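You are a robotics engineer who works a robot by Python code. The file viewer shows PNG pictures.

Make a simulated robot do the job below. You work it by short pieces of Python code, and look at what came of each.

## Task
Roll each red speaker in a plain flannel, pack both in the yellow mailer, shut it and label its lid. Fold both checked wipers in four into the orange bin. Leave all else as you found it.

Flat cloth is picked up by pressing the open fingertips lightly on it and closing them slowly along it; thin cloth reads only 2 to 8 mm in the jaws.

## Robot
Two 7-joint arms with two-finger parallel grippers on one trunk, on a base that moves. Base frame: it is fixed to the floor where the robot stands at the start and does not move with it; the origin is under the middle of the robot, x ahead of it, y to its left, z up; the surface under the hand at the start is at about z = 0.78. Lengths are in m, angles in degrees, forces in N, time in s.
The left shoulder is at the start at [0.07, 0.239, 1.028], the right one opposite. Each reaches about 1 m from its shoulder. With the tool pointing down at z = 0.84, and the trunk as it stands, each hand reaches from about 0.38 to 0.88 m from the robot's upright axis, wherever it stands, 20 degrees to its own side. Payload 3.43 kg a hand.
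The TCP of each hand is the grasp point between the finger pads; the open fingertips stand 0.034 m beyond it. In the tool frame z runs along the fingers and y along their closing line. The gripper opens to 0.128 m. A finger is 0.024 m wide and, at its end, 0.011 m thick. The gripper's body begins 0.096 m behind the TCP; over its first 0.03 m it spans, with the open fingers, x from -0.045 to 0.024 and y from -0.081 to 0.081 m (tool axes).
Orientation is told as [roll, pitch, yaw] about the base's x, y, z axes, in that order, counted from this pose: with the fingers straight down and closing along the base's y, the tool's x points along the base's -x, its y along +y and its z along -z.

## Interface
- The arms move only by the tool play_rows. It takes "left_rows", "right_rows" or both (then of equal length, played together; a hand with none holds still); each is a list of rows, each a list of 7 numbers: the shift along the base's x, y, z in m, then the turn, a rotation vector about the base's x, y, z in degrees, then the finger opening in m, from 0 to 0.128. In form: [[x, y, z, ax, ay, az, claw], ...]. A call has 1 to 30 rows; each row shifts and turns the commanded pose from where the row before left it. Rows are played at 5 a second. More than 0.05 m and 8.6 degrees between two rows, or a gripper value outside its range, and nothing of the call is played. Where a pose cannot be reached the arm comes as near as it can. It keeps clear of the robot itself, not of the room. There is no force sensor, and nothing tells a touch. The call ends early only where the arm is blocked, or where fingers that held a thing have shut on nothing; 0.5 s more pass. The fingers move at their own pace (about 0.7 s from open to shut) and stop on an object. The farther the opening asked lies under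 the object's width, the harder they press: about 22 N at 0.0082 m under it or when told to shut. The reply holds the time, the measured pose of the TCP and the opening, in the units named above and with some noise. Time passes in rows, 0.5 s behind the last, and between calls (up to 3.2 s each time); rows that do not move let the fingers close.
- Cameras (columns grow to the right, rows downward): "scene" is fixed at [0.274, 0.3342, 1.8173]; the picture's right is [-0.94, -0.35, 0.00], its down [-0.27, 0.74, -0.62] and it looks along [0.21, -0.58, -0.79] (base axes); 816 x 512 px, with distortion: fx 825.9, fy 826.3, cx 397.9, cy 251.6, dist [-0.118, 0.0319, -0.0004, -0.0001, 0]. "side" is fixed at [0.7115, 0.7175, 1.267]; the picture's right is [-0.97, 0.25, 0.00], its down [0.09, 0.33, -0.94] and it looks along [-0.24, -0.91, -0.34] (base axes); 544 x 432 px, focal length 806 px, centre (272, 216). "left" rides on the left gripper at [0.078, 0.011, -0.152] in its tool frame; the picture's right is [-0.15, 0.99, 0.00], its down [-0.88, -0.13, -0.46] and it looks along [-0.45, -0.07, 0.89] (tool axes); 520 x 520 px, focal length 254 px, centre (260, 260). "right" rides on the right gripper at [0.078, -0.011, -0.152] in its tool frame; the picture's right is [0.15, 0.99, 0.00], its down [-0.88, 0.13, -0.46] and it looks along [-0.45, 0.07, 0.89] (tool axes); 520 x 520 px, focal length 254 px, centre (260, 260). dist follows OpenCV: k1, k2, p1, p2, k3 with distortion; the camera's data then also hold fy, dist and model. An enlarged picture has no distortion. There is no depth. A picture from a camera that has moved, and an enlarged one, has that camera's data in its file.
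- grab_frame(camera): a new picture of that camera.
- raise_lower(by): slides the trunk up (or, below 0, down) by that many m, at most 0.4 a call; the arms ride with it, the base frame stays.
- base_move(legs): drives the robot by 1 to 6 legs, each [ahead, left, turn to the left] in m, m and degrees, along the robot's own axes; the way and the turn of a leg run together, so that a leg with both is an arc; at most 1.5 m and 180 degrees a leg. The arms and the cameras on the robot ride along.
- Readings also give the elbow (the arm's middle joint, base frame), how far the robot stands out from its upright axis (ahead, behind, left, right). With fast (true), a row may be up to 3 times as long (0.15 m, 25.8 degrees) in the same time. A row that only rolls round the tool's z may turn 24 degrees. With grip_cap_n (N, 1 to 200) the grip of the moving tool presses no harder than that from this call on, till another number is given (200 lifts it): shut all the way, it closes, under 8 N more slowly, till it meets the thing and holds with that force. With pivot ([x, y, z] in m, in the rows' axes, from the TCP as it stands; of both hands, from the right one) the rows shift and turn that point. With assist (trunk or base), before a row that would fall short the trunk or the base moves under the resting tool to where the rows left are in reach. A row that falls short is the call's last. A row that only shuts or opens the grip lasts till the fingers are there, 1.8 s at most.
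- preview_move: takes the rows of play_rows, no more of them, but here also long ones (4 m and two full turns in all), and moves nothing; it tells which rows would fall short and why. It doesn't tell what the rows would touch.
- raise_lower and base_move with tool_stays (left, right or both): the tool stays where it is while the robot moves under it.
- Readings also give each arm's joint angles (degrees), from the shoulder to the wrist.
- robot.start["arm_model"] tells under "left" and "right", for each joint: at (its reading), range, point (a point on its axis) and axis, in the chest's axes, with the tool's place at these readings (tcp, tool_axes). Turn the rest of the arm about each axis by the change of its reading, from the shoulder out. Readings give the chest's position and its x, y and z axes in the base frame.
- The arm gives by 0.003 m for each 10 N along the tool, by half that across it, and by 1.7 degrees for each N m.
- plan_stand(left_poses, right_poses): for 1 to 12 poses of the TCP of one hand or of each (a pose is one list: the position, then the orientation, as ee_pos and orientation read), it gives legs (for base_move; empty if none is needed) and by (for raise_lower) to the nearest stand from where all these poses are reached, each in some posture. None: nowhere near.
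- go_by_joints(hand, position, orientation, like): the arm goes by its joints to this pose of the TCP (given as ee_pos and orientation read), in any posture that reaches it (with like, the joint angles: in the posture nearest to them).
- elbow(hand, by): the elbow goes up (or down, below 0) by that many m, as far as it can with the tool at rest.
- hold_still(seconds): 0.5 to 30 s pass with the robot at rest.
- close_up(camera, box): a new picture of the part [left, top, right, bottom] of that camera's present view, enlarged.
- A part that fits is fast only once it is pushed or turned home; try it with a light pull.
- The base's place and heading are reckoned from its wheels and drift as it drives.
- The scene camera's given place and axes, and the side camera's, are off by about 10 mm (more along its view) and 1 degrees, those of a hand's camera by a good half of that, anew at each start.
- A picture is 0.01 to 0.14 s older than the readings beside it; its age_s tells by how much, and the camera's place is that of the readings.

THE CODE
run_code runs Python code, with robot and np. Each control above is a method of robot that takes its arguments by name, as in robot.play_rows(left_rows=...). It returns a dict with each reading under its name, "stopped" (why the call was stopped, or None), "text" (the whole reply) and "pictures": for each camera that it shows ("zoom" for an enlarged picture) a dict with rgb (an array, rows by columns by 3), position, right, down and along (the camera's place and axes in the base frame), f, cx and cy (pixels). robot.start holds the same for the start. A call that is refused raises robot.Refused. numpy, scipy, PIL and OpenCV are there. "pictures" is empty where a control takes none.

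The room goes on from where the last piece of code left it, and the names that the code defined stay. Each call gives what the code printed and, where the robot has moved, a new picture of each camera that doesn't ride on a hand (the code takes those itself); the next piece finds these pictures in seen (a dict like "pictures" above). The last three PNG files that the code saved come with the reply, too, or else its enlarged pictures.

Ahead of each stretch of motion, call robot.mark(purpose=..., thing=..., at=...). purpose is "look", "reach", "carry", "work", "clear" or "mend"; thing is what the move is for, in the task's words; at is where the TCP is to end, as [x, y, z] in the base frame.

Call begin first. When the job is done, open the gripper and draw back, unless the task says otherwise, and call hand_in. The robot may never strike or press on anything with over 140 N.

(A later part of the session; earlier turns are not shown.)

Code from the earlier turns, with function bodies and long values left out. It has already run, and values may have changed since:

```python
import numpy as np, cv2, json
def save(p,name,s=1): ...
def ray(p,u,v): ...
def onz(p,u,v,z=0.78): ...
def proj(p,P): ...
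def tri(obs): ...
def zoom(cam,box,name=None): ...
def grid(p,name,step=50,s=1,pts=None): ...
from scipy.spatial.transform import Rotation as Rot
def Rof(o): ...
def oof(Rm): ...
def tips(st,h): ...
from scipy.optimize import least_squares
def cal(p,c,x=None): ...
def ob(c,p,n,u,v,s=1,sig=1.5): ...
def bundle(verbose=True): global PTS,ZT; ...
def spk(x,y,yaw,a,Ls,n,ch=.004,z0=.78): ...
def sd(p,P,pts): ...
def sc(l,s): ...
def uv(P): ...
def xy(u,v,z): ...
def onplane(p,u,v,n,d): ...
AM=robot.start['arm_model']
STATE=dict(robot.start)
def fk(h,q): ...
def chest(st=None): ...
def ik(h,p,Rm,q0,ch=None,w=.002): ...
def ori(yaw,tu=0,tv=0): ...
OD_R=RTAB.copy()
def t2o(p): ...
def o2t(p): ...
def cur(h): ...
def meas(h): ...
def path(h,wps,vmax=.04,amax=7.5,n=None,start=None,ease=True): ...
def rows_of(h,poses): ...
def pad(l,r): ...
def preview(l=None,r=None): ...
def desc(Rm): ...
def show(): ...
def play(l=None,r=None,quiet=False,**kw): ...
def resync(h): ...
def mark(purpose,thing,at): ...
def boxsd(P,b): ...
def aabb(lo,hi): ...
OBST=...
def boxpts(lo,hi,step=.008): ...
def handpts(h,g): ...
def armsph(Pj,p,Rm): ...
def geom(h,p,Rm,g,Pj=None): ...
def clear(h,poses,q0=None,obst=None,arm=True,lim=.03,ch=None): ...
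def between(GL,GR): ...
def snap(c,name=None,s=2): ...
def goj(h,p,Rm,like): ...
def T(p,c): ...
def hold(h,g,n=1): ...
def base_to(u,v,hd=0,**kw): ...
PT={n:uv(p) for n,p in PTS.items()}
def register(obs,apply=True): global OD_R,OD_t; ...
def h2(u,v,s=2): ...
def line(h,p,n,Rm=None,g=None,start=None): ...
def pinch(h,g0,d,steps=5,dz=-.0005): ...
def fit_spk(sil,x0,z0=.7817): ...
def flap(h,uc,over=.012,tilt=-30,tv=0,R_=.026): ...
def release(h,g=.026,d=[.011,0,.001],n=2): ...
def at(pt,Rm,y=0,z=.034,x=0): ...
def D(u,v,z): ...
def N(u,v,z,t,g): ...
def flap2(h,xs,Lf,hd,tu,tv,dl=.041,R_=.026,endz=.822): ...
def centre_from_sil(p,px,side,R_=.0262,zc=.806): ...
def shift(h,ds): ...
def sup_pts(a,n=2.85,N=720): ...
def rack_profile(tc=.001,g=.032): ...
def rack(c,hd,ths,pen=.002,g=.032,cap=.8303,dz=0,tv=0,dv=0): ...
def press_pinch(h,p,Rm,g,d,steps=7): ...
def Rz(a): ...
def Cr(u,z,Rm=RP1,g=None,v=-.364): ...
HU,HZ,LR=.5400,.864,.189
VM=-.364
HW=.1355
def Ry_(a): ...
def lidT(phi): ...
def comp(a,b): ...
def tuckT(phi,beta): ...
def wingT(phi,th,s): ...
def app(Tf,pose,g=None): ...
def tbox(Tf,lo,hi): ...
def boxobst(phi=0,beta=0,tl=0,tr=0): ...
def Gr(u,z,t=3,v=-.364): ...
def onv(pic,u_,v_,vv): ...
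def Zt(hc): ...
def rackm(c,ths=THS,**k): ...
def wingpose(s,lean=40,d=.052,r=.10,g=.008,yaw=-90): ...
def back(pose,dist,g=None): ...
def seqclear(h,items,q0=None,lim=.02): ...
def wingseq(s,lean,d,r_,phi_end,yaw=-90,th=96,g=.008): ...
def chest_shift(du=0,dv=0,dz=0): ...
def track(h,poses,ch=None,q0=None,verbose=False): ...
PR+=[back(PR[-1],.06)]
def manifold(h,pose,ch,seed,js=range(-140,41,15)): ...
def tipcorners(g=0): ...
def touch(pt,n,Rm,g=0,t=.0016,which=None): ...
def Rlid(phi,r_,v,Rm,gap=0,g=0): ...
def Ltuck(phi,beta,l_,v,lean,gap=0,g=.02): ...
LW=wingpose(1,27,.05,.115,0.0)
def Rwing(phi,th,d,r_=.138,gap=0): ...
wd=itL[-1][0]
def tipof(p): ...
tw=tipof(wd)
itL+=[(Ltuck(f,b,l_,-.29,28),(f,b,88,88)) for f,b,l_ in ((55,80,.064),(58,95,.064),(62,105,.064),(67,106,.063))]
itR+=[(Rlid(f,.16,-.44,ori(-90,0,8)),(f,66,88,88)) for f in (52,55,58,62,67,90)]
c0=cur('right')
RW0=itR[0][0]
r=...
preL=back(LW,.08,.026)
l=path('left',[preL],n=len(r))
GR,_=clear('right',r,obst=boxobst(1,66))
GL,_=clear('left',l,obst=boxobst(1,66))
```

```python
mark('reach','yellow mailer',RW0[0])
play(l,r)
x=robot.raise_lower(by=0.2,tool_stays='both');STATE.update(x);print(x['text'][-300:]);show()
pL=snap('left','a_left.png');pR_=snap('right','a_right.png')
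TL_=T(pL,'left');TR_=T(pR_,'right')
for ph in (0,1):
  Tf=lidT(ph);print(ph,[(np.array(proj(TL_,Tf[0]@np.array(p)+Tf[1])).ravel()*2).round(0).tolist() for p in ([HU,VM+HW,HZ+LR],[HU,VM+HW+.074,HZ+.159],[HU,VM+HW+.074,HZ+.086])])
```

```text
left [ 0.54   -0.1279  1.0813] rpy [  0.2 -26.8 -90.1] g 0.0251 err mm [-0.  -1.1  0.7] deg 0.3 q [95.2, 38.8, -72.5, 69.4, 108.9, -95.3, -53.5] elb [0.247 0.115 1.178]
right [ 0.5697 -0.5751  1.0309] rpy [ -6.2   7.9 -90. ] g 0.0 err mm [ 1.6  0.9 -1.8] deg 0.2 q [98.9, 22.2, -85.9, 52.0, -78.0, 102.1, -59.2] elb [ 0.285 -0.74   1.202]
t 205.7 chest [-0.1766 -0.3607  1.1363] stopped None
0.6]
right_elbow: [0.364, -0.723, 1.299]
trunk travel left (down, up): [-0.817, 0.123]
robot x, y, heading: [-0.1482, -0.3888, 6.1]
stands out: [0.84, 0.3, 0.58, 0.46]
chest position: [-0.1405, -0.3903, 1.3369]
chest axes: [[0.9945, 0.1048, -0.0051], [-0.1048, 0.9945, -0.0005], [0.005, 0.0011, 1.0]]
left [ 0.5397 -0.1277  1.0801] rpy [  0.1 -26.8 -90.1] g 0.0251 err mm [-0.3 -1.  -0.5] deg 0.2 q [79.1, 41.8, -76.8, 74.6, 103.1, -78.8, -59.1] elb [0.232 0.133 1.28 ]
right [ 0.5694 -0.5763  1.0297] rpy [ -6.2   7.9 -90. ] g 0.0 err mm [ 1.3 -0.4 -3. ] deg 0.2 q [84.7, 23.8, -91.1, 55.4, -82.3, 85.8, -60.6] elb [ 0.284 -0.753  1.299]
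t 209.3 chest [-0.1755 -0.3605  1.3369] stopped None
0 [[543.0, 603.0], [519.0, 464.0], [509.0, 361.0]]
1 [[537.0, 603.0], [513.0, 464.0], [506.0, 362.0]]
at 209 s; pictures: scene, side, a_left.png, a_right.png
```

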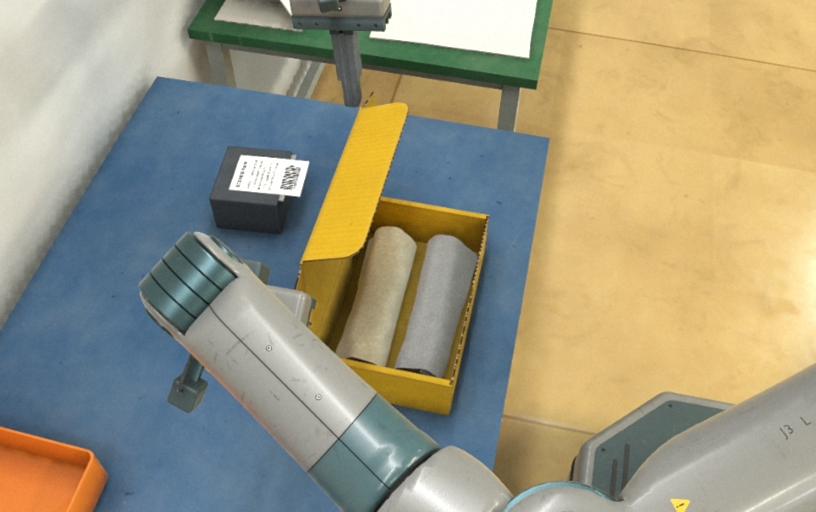

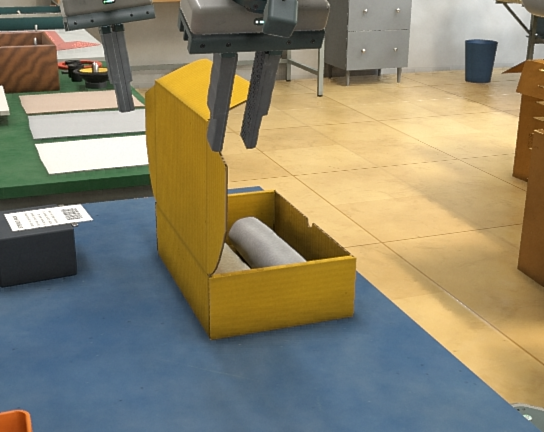

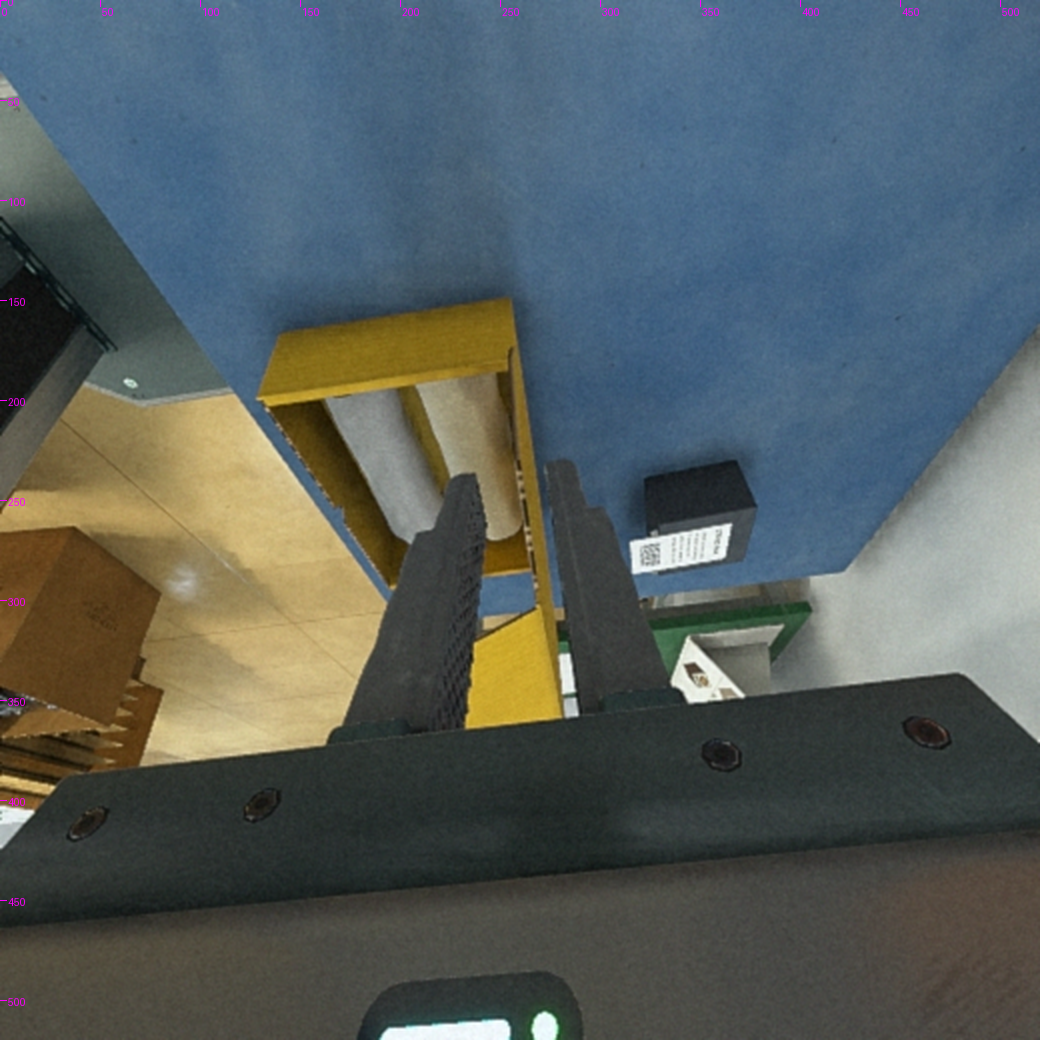

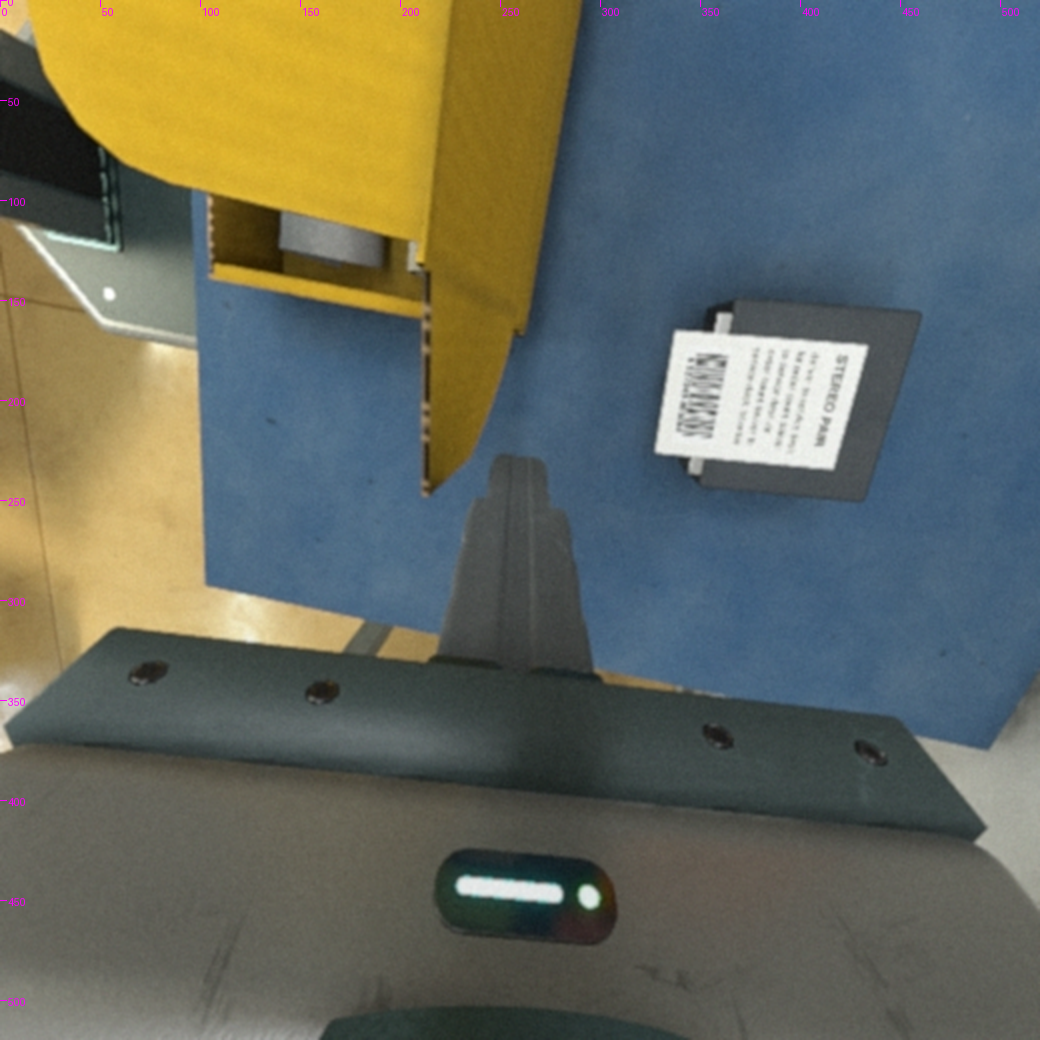

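```python
resync('left');resync('right')
PICLAB=TR_
print('label',[onz(TR_,a/2,b/2,.855).round(4).tolist() for a,b in [(835,469),(868,345),(655,452),(675,330)]])
print('wingR',[(np.array(proj(TR_,p)).ravel()*2).round(0).tolist() for p in ([HU,VM-HW,HZ+LR],[HU,VM-HW-.074,HZ+.159],[.346,-.513,.864],[.541,-.513,.7805])])
mark('reach','yellow mailer',LW[0])
l=line('left',LW[0],4,LW[1],.024)+[(LW[0],LW[1],.012),(LW[0],LW[1],0.0)]
play(l,None,grip_cap_n=12)
ths=[0,3,9,16,24,32,40,48,56,64,72,80,87,92,95,96,96,96,96]
thr=[None,None,0,3,9,16,24,32,40,48,56,64,72,80,87,92,95,96,96]
l=[app(wingT(0,t,1),LW) for t in ths]
r=[Rwing(0,0,.06,gap=.009),Rwing(0,0,.06,gap=.004)]+[Rwing(0,t,.06-.014*t/96) for t in thr[2:]]
mark('work','yellow mailer',l[-1][0])
x=preview(l,r)
if x['text'].startswith('every') and meas('left')[2]<.005:
    play(l,r)
    pL=snap('left','a_left.png');pR_=snap('right','a_right.png')
    z6=zoom('side',[130,10,380,345]);grid(z6,'a_z3.png',s=2)
```

```text
label [[0.7593, -0.563, 0.855], [0.7518, -0.4871, 0.855], [0.644, -0.5724, 0.855], [0.6376, -0.4966, 0.855]]
wingR [[445.0, 249.0], [441.0, 493.0], [210.0, 280.0], [526.0, 335.0]]
left [ 0.5404 -0.1629  1.0105] rpy [  0.1 -26.8 -90. ] g 0.0027 err mm [0.4 0.2 1.2] deg 0.2 q [73.3, 38.1, -77.2, 73.3, 99.3, -73.3, -58.8] elb [0.24  0.11  1.242]
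right [ 0.5695 -0.5766  1.0302] rpy [ -6.2   7.9 -90. ] g 0.0 err mm [ 0.1 -0.2  0.5] deg 0.0 q [84.7, 23.9, -91.1, 55.5, -82.3, 85.8, -60.5] elb [ 0.283 -0.752  1.3  ]
t 211.4 chest [-0.1755 -0.3607  1.3369] stopped None
every row is in reach
left [ 0.4753 -0.2356  1.0102] rpy [ -0.1 -26.6   5.8] g 0.0027 err mm [ 0.4 -0.3  0.9] deg 0.5 q [70.0, 32.5, -81.2, 109.4, 46.8, -89.3, 81.2] elb [0.252 0.074 1.213]
right [ 0.5051 -0.5209  1.0313] rpy [ -0.1  17.9 -89.9] g 0.0 err mm [ 0.3 -0.5  0.7] deg 0.2 q [81.3, 33.8, -87.6, 82.5, -84.4, 73.5, -44.7] elb [ 0.249 -0.82   1.283]
t 215.4 chest [-0.1756 -0.3613  1.3377] stopped None
at 215 s; pictures: scene, side, a_left.png, a_right.png, a_z3.png
```

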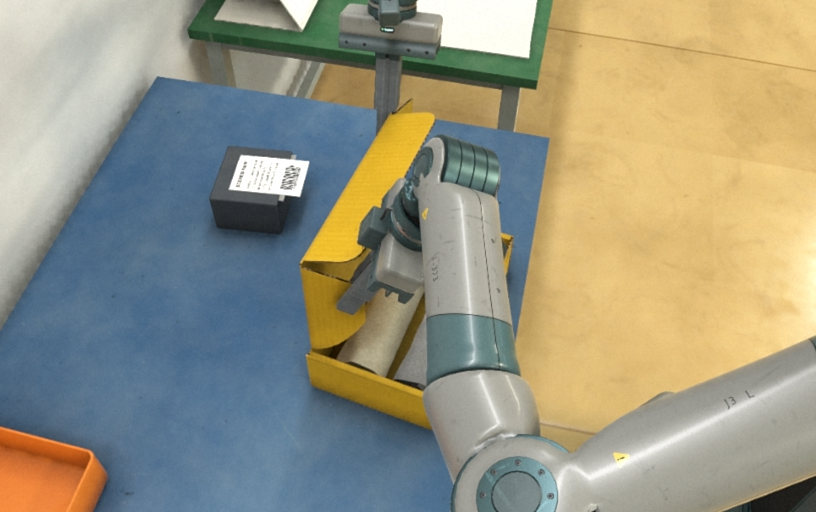

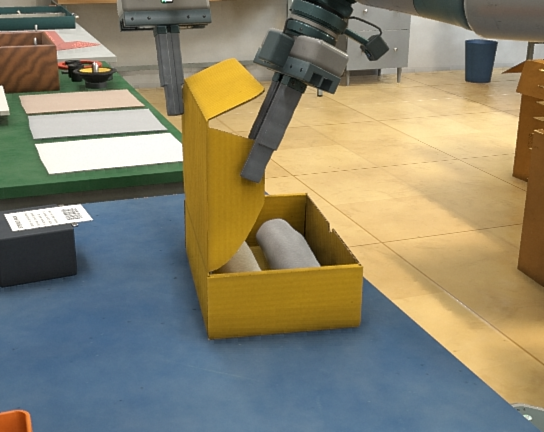

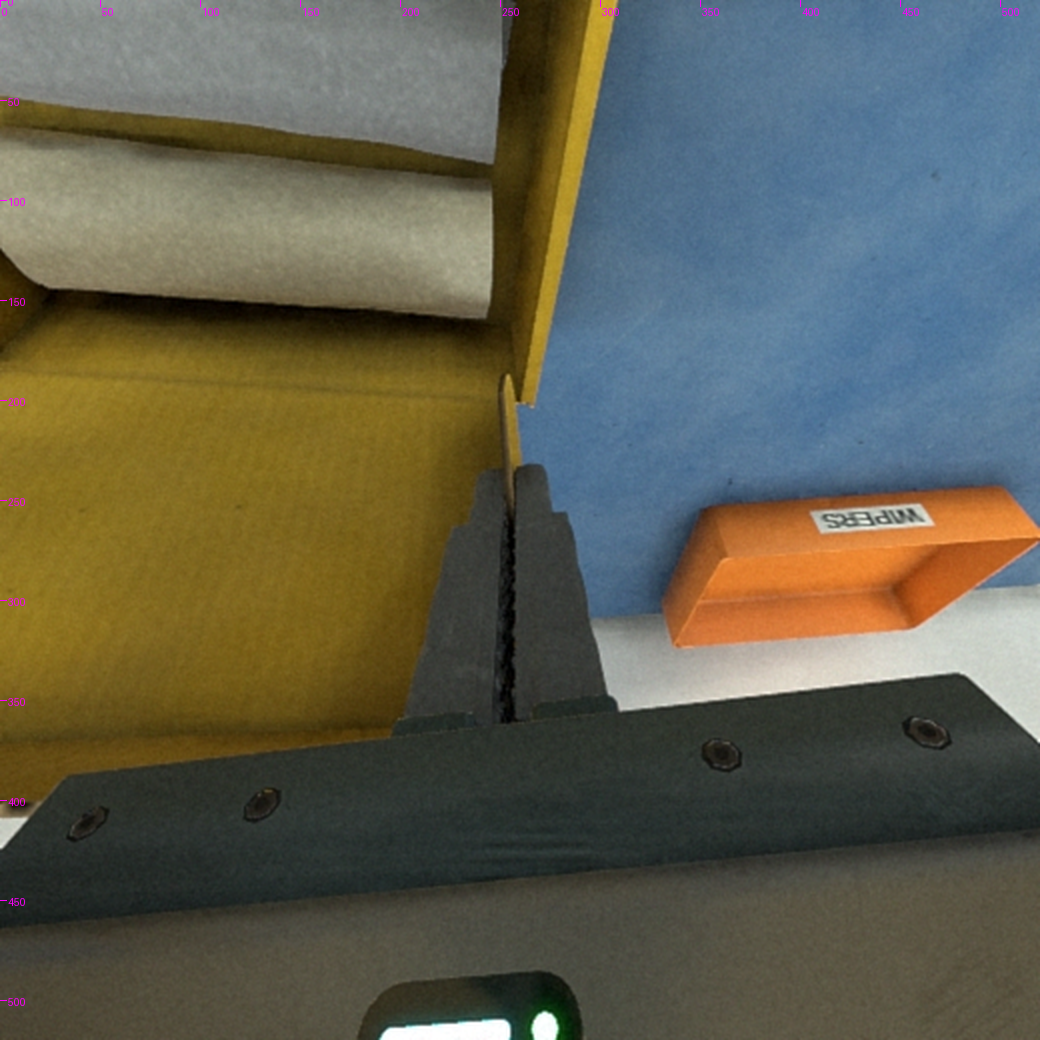

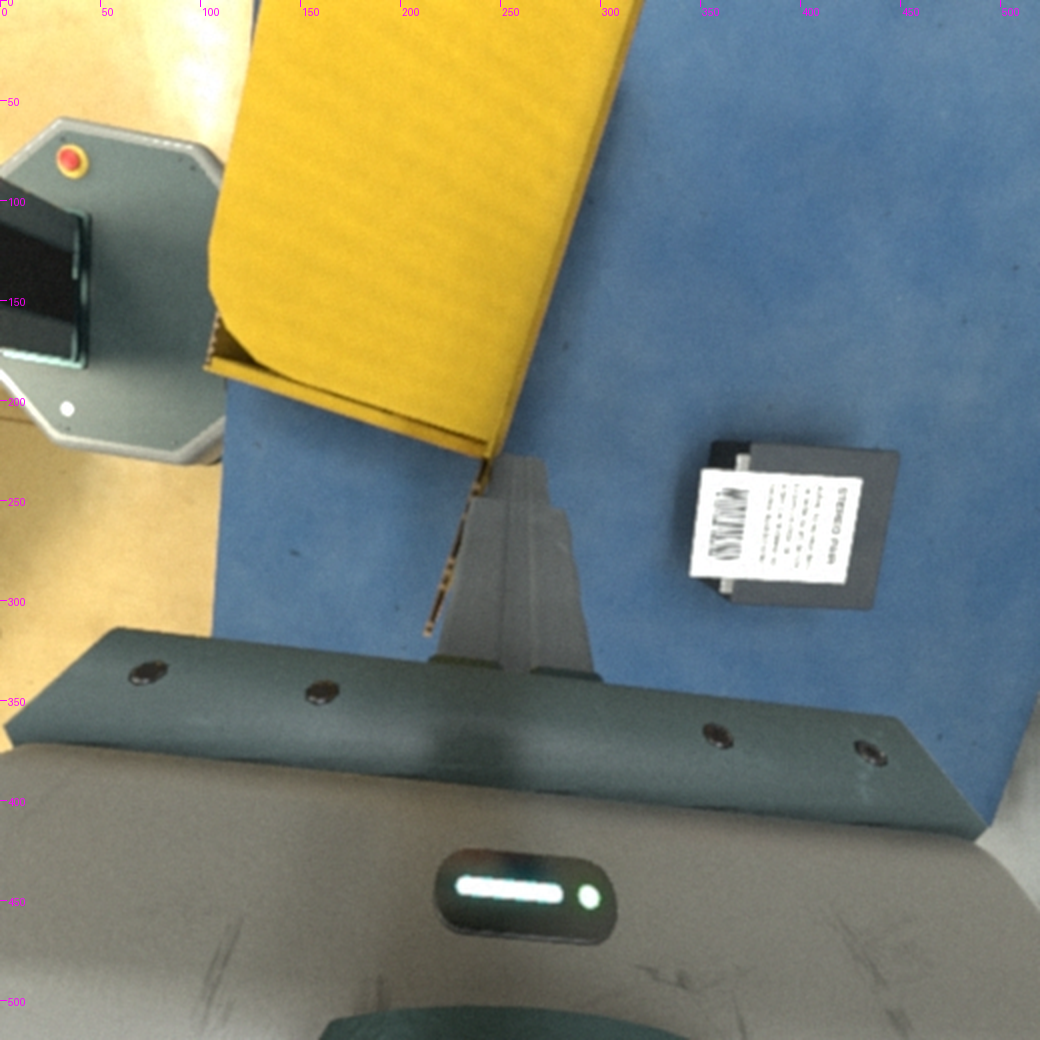

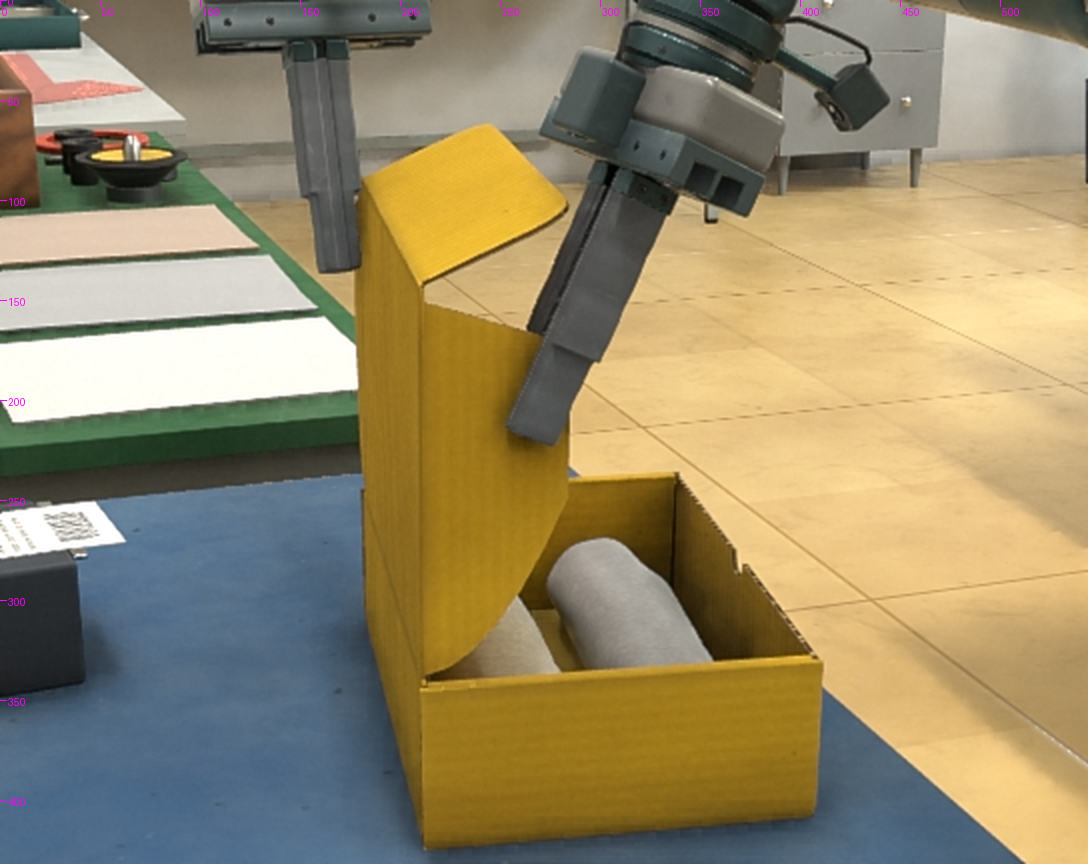

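```python
Z6=T(z6,'side');TR_=T(pR_,'right');TL_=T(pL,'left')
PICLAB2=TR_
print({k:np.round(v,4).tolist() for k,v in PT.items()})
BX=np.zeros(3)
def boxT(b=None):
    b=BX if b is None else b;A_=Rz(b[2]);c=np.array([HU,VM+HW,0]);return A_,c-A_@c+[b[0],b[1],0]
def ap(Tf,p): return Tf[0]@np.array(p,float)+Tf[1]
obs=[(Z6,[.541,-.2145,.7805],427,849),(Z6,[.346,-.2145,.7805],816,814),(Z6,[.346,-.2145,.864],822,657),(Z6,[.346,-.513,.864],678,473),(TR_,[.346,-.513,.864],204,368),(TL_,[.541,-.2145,.864],534,405)]
def fitbox(obs,x0=None):
    f=lambda x:np.concatenate([np.array(proj(p,ap(boxT(x),P_))).ravel()*2-[a,b] for p,P_,a,b in obs])
    s=least_squares(f,BX if x0 is None else x0,x_scale=[.01,.01,3]);print('box',s.x.round(4),'res',s.fun.round(0));return s.x
BX=fitbox(obs)
for ph in (0,1,2):
  for th in (0,5,10,15):
    print(ph,th,[(np.array(proj(TR_,ap(comp(boxT(),wingT(ph,th,-1)),p))).ravel()*2).round(0).tolist() for p in ([HU,VM-HW,HZ+LR],[HU,VM-HW-.074,HZ+.159])],(np.array(proj(Z6,ap(comp(boxT(),lidT(ph)),[HU,VM-HW,HZ+LR]))).ravel()*2).round(0),(np.array(proj(Z6,ap(comp(boxT(),lidT(ph)),[HU,VM+HW,HZ+LR]))).ravel()*2).round(0))
print('front right corner',ap(boxT(),[.346,-.513,.78]).round(3))
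```

```text
{'BFL': [0.3458, -0.2148, 0.7814], 'BRL': [0.5401, -0.2136, 0.782], 'TFL': [0.3458, -0.2149, 0.8658], 'TFR': [0.3453, -0.5133, 0.864], 'TRL': [0.5398, -0.2155, 0.864], 'cFL': [0.6256, 0.1028, 0.7845], 'cFR': [0.6256, -0.1342, 0.781], 'cNR': [0.3066, -0.1312, 0.7817], 'gFR': [0.6249, 0.1534, 0.7803], 'lab0': [0.7593, -0.5552, 0.8538], 'lab1': [0.7516, -0.4804, 0.8533], 'lab2': [0.6462, -0.5679, 0.8529], 'lab3': [0.6387, -0.492, 0.8531], 'lidTL': [0.5404, -0.2296, 1.0529], 't1': [0.5092, -0.1925, 0.7807], 't2': [0.6411, -0.1349, 0.7807], 't3': [0.3385, -0.6156, 0.7807], 't4': [0.4284, -0.6507, 0.7806], 't5': [0.301, -0.5303, 0.7807], 'tc': [0.2734, -0.7874, 0.7808], 'wingL1': [0.5399, -0.1526, 1.0202], 'wingL2': [0.54, -0.1528, 0.9462]}
box [-0.001  -0.002  -8.9654] res [-3.  1. -1.  4.  1.  6.  1. -0. -1.  6.  1. -5.]
0 0 [[504.0, 454.0], [446.0, 641.0]] [358. 177.] [414. 285.]
0 5 [[504.0, 454.0], [430.0, 636.0]] [358. 177.] [414. 285.]
0 10 [[504.0, 454.0], [414.0, 630.0]] [358. 177.] [414. 285.]
0 15 [[504.0, 454.0], [398.0, 622.0]] [358. 177.] [414. 285.]
1 0 [[493.0, 451.0], [439.0, 639.0]] [364. 176.] [422. 285.]
1 5 [[493.0, 451.0], [423.0, 634.0]] [364. 176.] [422. 285.]
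1 10 [[493.0, 451.0], [407.0, 627.0]] [364. 176.] [422. 285.]
1 15 [[493.0, 451.0], [391.0, 619.0]] [364. 176.] [422. 285.]
2 0 [[482.0, 448.0], [432.0, 637.0]] [370. 176.] [429. 285.]
2 5 [[482.0, 448.0], [415.0, 632.0]] [370. 176.] [429. 285.]
2 10 [[482.0, 448.0], [399.0, 625.0]] [370. 176.] [429. 285.]
2 15 [[482.0, 448.0], [384.0, 617.0]] [370. 176.] [429. 285.]
front right corner [ 0.303 -0.481  0.78 ]
at 215 s; pictures: none, as the robot has not moved
```

```python
RWp=wingpose(-1,27,.05,.115,0.0,yaw=90)
def Rfork(phi,th,b=None,g=None): return app(comp(boxT(b),wingT(phi,th,-1)),RWp,g)
def Lfork(phi,th,b=None,g=None): return app(comp(boxT(b),wingT(phi,th,1)),LW,g)
def bobst(b=None,*a):
    Tf=boxT(b);o=boxobst(*a)
    return {k:(v if k in('table','disp') else (Tf[0]@v[0]+Tf[1],v[1],Tf[0]@v[2])) for k,v in o.items()}
F0=Rfork(1,4)
Bp=(back(F0,.19)[0]+[0,-.05,0],F0[1],.026)
qB,e,_=ik('right',t2o(Bp[0]),OD_R@Bp[1],[80,38,-80,72,103,-80,-58]);print('B',Bp[0].round(3),qB.round(0),e)
Ap=(np.array([0.50,-0.66,1.18]),ori(-90,0,28),.026)
qA,e,_=ik('right',t2o(Ap[0]),OD_R@Ap[1],STATE['right_joint angles']);print('A',qA.round(0),e)
c,C=chest();GG=[]
for t in np.linspace(0,1,9):
    q=qA+(qB-qA)*t;a,b,P,_=fk('right',q);p=o2t(C@a+c);Rm=OD_R.T@C@b;print(round(t,2),p.round(3),Rm[:,2].round(2))
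    GG.append(geom('right',p,Rm,.026,(C@P.T).T+c))
o=bobst(None,1,66,105,4)
print(min((boxsd(S[:,:3],b)-S[:,3]).min() for G in GG for S in G.values() for b in o.values()))
GL,_=clear('left',[cur('left')],obst={'t':OBST['table']});between(GL,GG)
seq=[back(F0,.08,.026),F0]+[Rfork(1-k,4+92*k,BX*(1-k)) for k in (.25,.5,.75,1)]+[Rfork(f,96,np.zeros(3)) for f in (13,26,39,52)]
seq+=[back(seq[-1],.06)]
o=track('right',seq,q0=qB,verbose=True);print([round(x[0]) for x in o])
```

```text
B [ 0.457 -0.695  1.178] [ 85.  58. -75.  92. 106. -81. -44.] 0.0005287062283523944
A [ 88.  48. -78.  78. -69.  86. -60.] 0.0004498635058512133
0.0 [ 0.5  -0.66  1.18] [ 0.    0.47 -0.88]
0.12 [ 0.525 -0.58   1.259] [ 0.14  0.83 -0.55]
0.25 [ 0.562 -0.559  1.357] [ 0.33  0.93 -0.13]
0.38 [ 0.612 -0.594  1.426] [0.58 0.8  0.16]
0.5 [ 0.66  -0.66   1.434] [0.82 0.54 0.2 ]
0.62 [ 0.682 -0.717  1.379] [ 0.95  0.31 -0.04]
0.75 [ 0.656 -0.739  1.29 ] [ 0.88  0.23 -0.42]
0.88 [ 0.577 -0.724  1.21 ] [ 0.58  0.3  -0.75]
1.0 [ 0.457 -0.695  1.178] [ 0.12  0.44 -0.89]
0.13403103170573238
left n 1 {} ikerr 0.0 q [ 70.  32. -81. 109.  46. -89.  81.]
hand to hand (0.2624, 1, 'body', 'fing')
[ 0.47  -0.597  1.08 ] [ 78.  50. -79.  95.  97. -69. -36.] 0.0 [ 0.18 -0.91  1.28]
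[ 0.48  -0.562  1.009] [ 73.  45. -82.  92.  92. -63. -35.] 0.0 [ 0.2  -0.88  1.25]
[ 0.469 -0.553  1.009] [ 71.  47. -81. 102.  77. -61.  -3.] 0.0 [ 0.18 -0.89  1.24]
[ 0.464 -0.538  1.009] [ 68.  44. -79. 109.  61. -67.  29.] 0.0 [ 0.19 -0.88  1.22]
[ 0.465 -0.516  1.009] [ 66.  38. -77. 111.  50. -79.  56.] 0.0 [ 0.21 -0.85  1.2 ]
[ 0.475 -0.493  1.009] [ 66.  30. -76. 108.  44. -91.  77.] 0.0 [ 0.24 -0.79  1.19]
[ 0.444 -0.493  0.991] [ 60.  33. -80. 118.  25. -91.  85.] 0.0 [ 0.21 -0.81  1.15]
[ 0.418 -0.493  0.966] [ 53.  34. -87. 123.   2. -91.  92.] 0.0 [ 0.18 -0.82  1.12]
[ 0.398 -0.493  0.936] [ 47.  34. -94. 121. -21. -90.  99.] 0.0 [ 0.15 -0.81  1.08]
[ 0.385 -0.493  0.902] [  42.   32. -100.  112.  -42.  -90.  108.] 0.0 [ 0.13 -0.8   1.05]
[ 0.327 -0.49   0.914] [  38.   32. -102.  119.  -46.  -97.  105.] 0.0 [ 0.11 -0.81  1.04]
[46, 52, 42, 35, 33, 24, 24, 21, 23, 25, 18]
at 215 s; pictures: none, as the robot has not moved
```

```python
c0=cur('right')
r=path('right',[(c0[0]+[.012,-.012,.03],c0[1],0.004),Ap],vmax=.04)
GR,_=clear('right',r,obst=bobst(None,1,66,105,4))
mark('mend','yellow mailer',Bp[0])
play(None,r,grip_cap_n=12)
try:
    goj('right',Bp[0],Bp[1],qB)
except robot.Refused as e: print('refused',e)
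pR_=snap('right','a_right.png')
```

```text
right n 7 {('fing', 'lid'): (0.0092, 0), ('fing', 'tuck'): (0.0165, 0), ('fing', 'wingR'): (0.0075, 0)} ikerr 0.0 q [ 88.  48. -78.  78. -69.  86. -60.]
left [ 0.475  -0.2365  1.0098] rpy [ -0.1 -26.8   6.1] g 0.0027 err mm [ 0.1 -1.2  0.5] deg 0.2 q [69.9, 32.4, -81.2, 109.4, 46.6, -89.4, 81.5] elb [0.253 0.073 1.212]
right [ 0.5003 -0.6605  1.1807] rpy [  0.   28.1 -90. ] g 0.027 err mm [ 0.3 -0.5  0.7] deg 0.1 q [87.7, 47.9, -77.2, 78.7, -69.6, 86.1, -59.4] elb [ 0.189 -0.904  1.333]
t 218.2 chest [-0.1762 -0.3621  1.3378] stopped None
left [ 0.475  -0.2366  1.0098] rpy [ -0.1 -26.8   6.1] g 0.0027 err mm [ 0.  -1.3  0.5] deg 0.2 q [70.0, 32.4, -81.1, 109.4, 46.6, -89.4, 81.5] elb [0.253 0.073 1.212]
right [ 0.4576 -0.6955  1.1783] rpy [ -0.9 -27.   77.5] g 0.027 err mm [ 0.3 -0.4 -0.1] deg 0.2 q [84.6, 57.7, -73.3, 92.8, 105.4, -81.8, -43.3] elb [ 0.132 -0.952  1.322]
t 224.2 chest [-0.1766 -0.3623  1.3364] stopped None
at 224 s; pictures: scene, side, a_right.png
```

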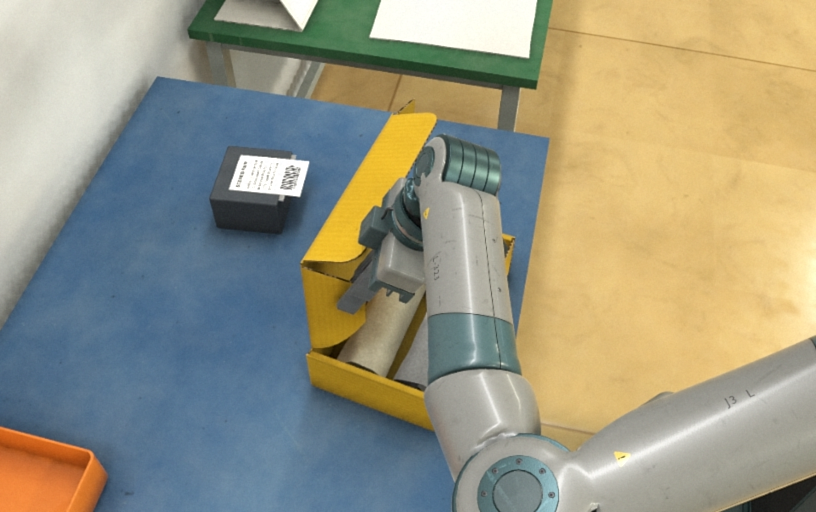

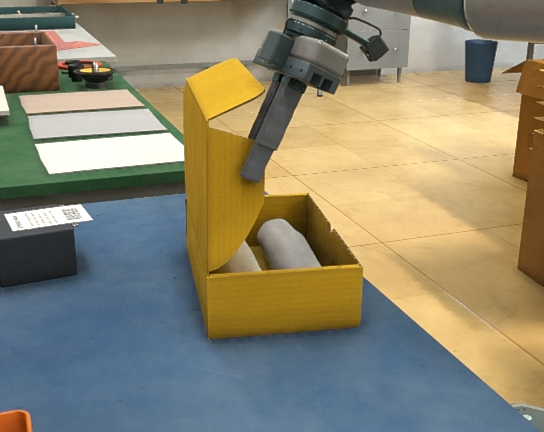

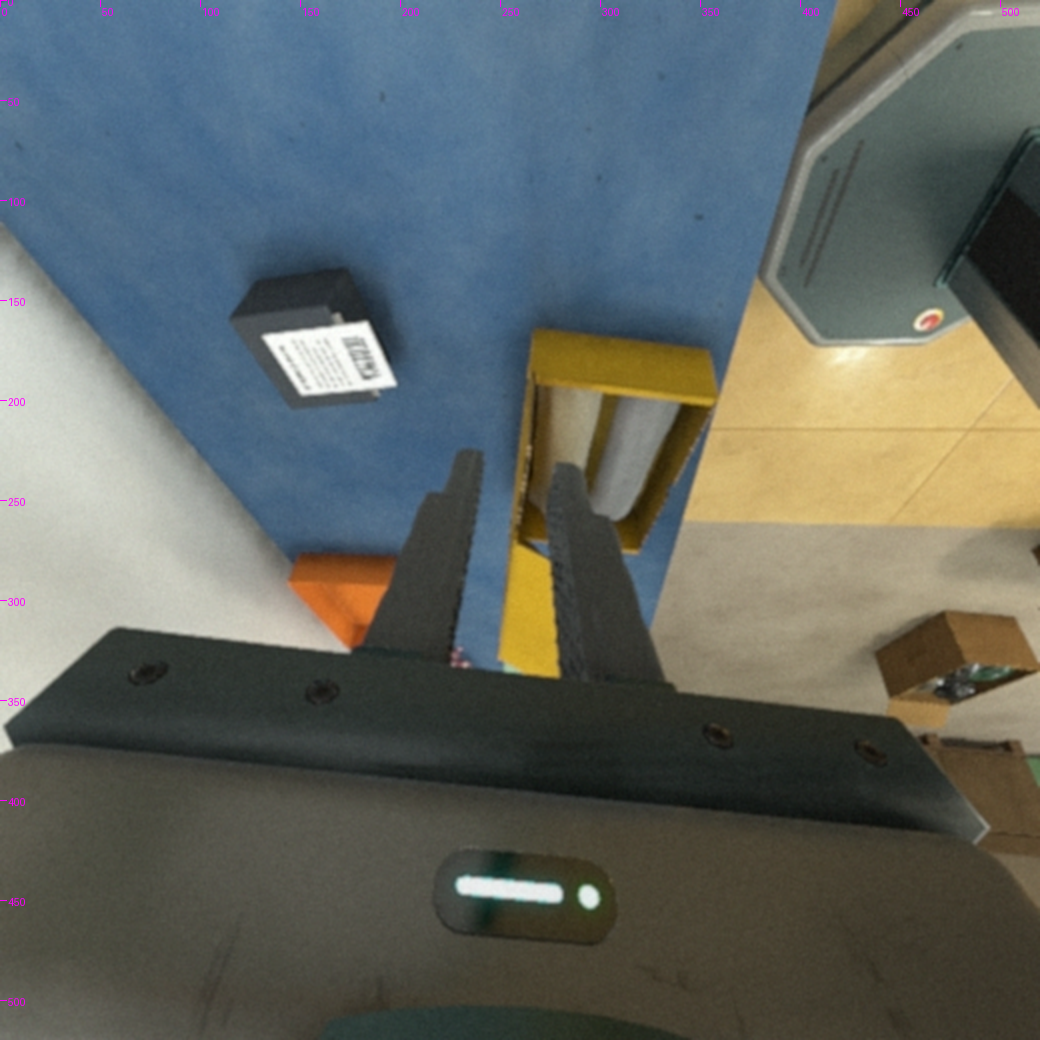

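```python
PICLAB3=T(pR_,'right')
r=path('right',[back(F0,.078,.028)],vmax=.035)
mark('reach','yellow mailer',F0[0])
play(None,r)
pR_=snap('right','a_right.png');TR_=T(pR_,'right')
zr=zoom('right',[210,160,330,330]);grid(zr,'a_z.png',s=2);ZR_=T(zr,'right')
def pp(pic,P_,s=2): return (np.array(proj(pic,P_)).ravel()*s).round(0).tolist()
for ph,th in ((1,0),(1,4),(2,0),(2,4)):
    Tf=comp(boxT(),wingT(ph,th,-1));print(ph,th,[pp(ZR_,ap(Tf,p)) for p in ([HU,VM-HW,HZ+LR],[HU,VM-HW-.074,HZ+.159],[HU,VM-HW-.074,HZ+.086])])
print([pp(TR_,ap(boxT(),p)) for p in ([.541,-.513,.7805],[.346,-.513,.7805],[.346,-.513,.864])])
```

```text
left [ 0.4751 -0.2365  1.0098] rpy [ -0.1 -26.8   6. ] g 0.0027 err mm [ 0.2 -1.2  0.5] deg 0.2 q [70.0, 32.4, -81.1, 109.5, 46.6, -89.5, 81.5] elb [0.253 0.073 1.212]
right [ 0.4709 -0.5952  1.0786] rpy [ -0.9 -26.9  77.6] g 0.027 err mm [ 0.4  0.6 -0. ] deg 0.3 q [76.3, 49.1, -76.2, 95.9, 95.6, -71.2, -34.8] elb [ 0.175 -0.91   1.272]
t 225.9 chest [-0.1763 -0.3619  1.3364] stopped None
1 0 [[386.0, 820.0], [415.0, 402.0], [449.0, 98.0]]
1 4 [[386.0, 820.0], [450.0, 406.0], [478.0, 102.0]]
2 0 [[405.0, 822.0], [434.0, 403.0], [458.0, 99.0]]
2 4 [[405.0, 822.0], [469.0, 407.0], [487.0, 102.0]]
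[[527.0, 289.0], [762.0, 313.0], [784.0, 377.0]]
at 226 s; pictures: scene, side, a_right.png, a_z.png
```

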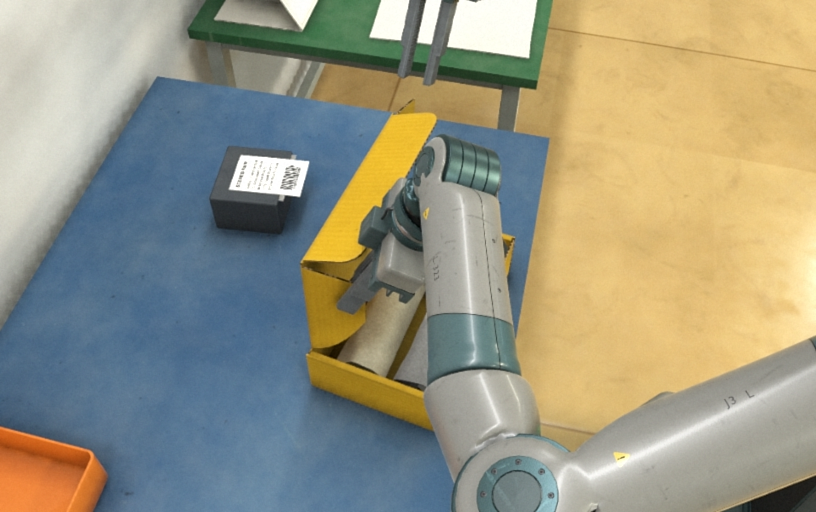

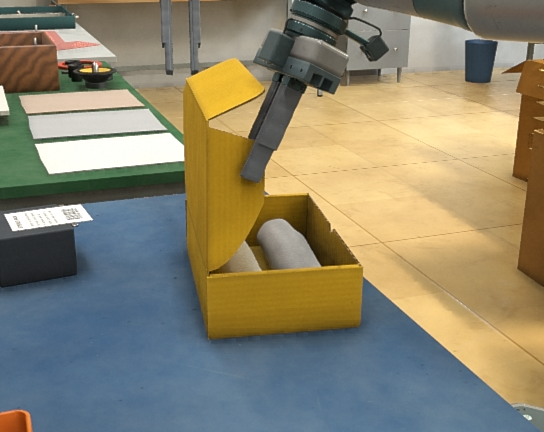

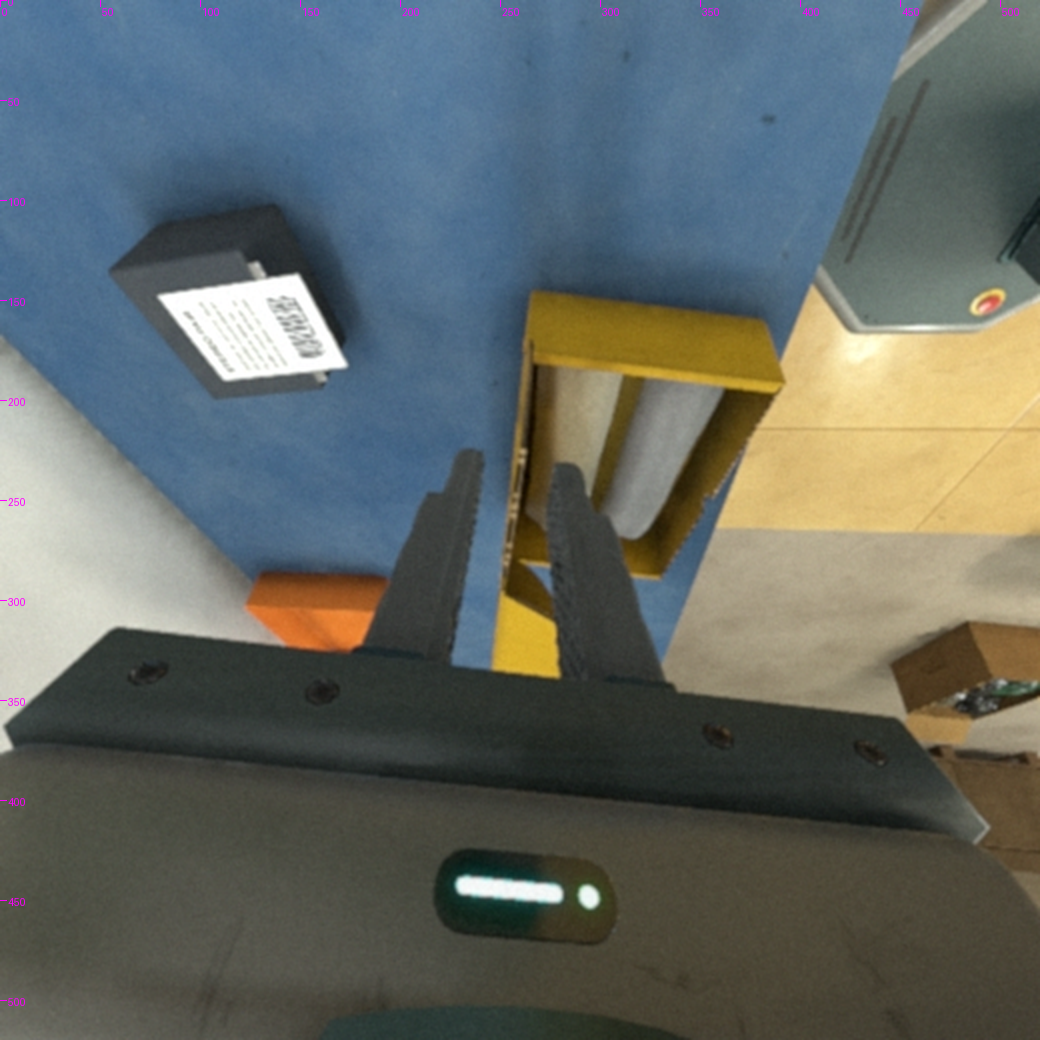

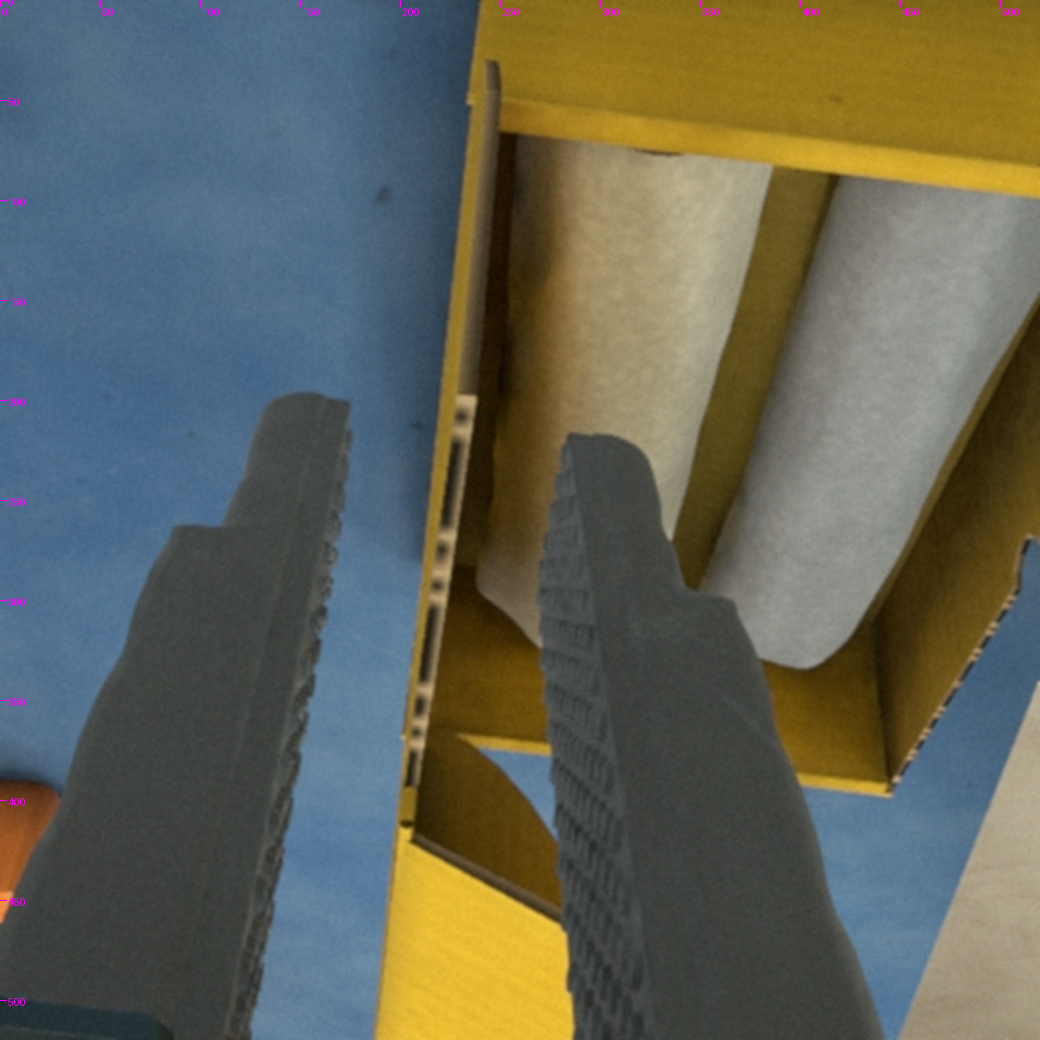

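```python
BX[2]=-9.3;F0=Rfork(1,4)
mark('reach','yellow mailer',F0[0])
r=line('right',F0[0],4,F0[1],.024)+[(F0[0],F0[1],.012),(F0[0],F0[1],0.0)]
play(None,r,grip_cap_n=16,quiet=True);print(meas('right')[2])
ks=np.array([0,3,9,16,24,32,40,48,56,64,72,80,87,91,92])/92
r=[Rfork(1-k,4+92*k,BX*(1-k)) for k in ks]
mark('work','yellow mailer',r[-1][0])
if meas('right')[2]<.006:
    play(None,r)
    pL=snap('left','a_left.png');pR_=snap('right','a_right.png')
    z6=zoom('side',[130,10,380,345]);grid(z6,'a_z3.png',s=2)
```

```text
0.0027
left [ 0.4753 -0.2341  1.0104] rpy [  0.1 -26.9   6.5] g 0.0027 err mm [0.4 1.2 1.1] deg 0.5 q [70.0, 32.4, -81.1, 109.4, 46.6, -89.9, 81.9] elb [0.253 0.073 1.212]
right [ 0.4746 -0.4929  1.0092] rpy [  0.  -27.2  -6.4] g 0.0027 err mm [-0.3 -0.2 -0.1] deg 0.5 q [68.1, 30.1, -78.8, 108.1, 45.0, -90.7, 79.2] elb [ 0.241 -0.796  1.199]
t 231.9 chest [-0.1767 -0.361   1.3367] stopped None
at 232 s; pictures: scene, side, a_left.png, a_right.png, a_z3.png
```

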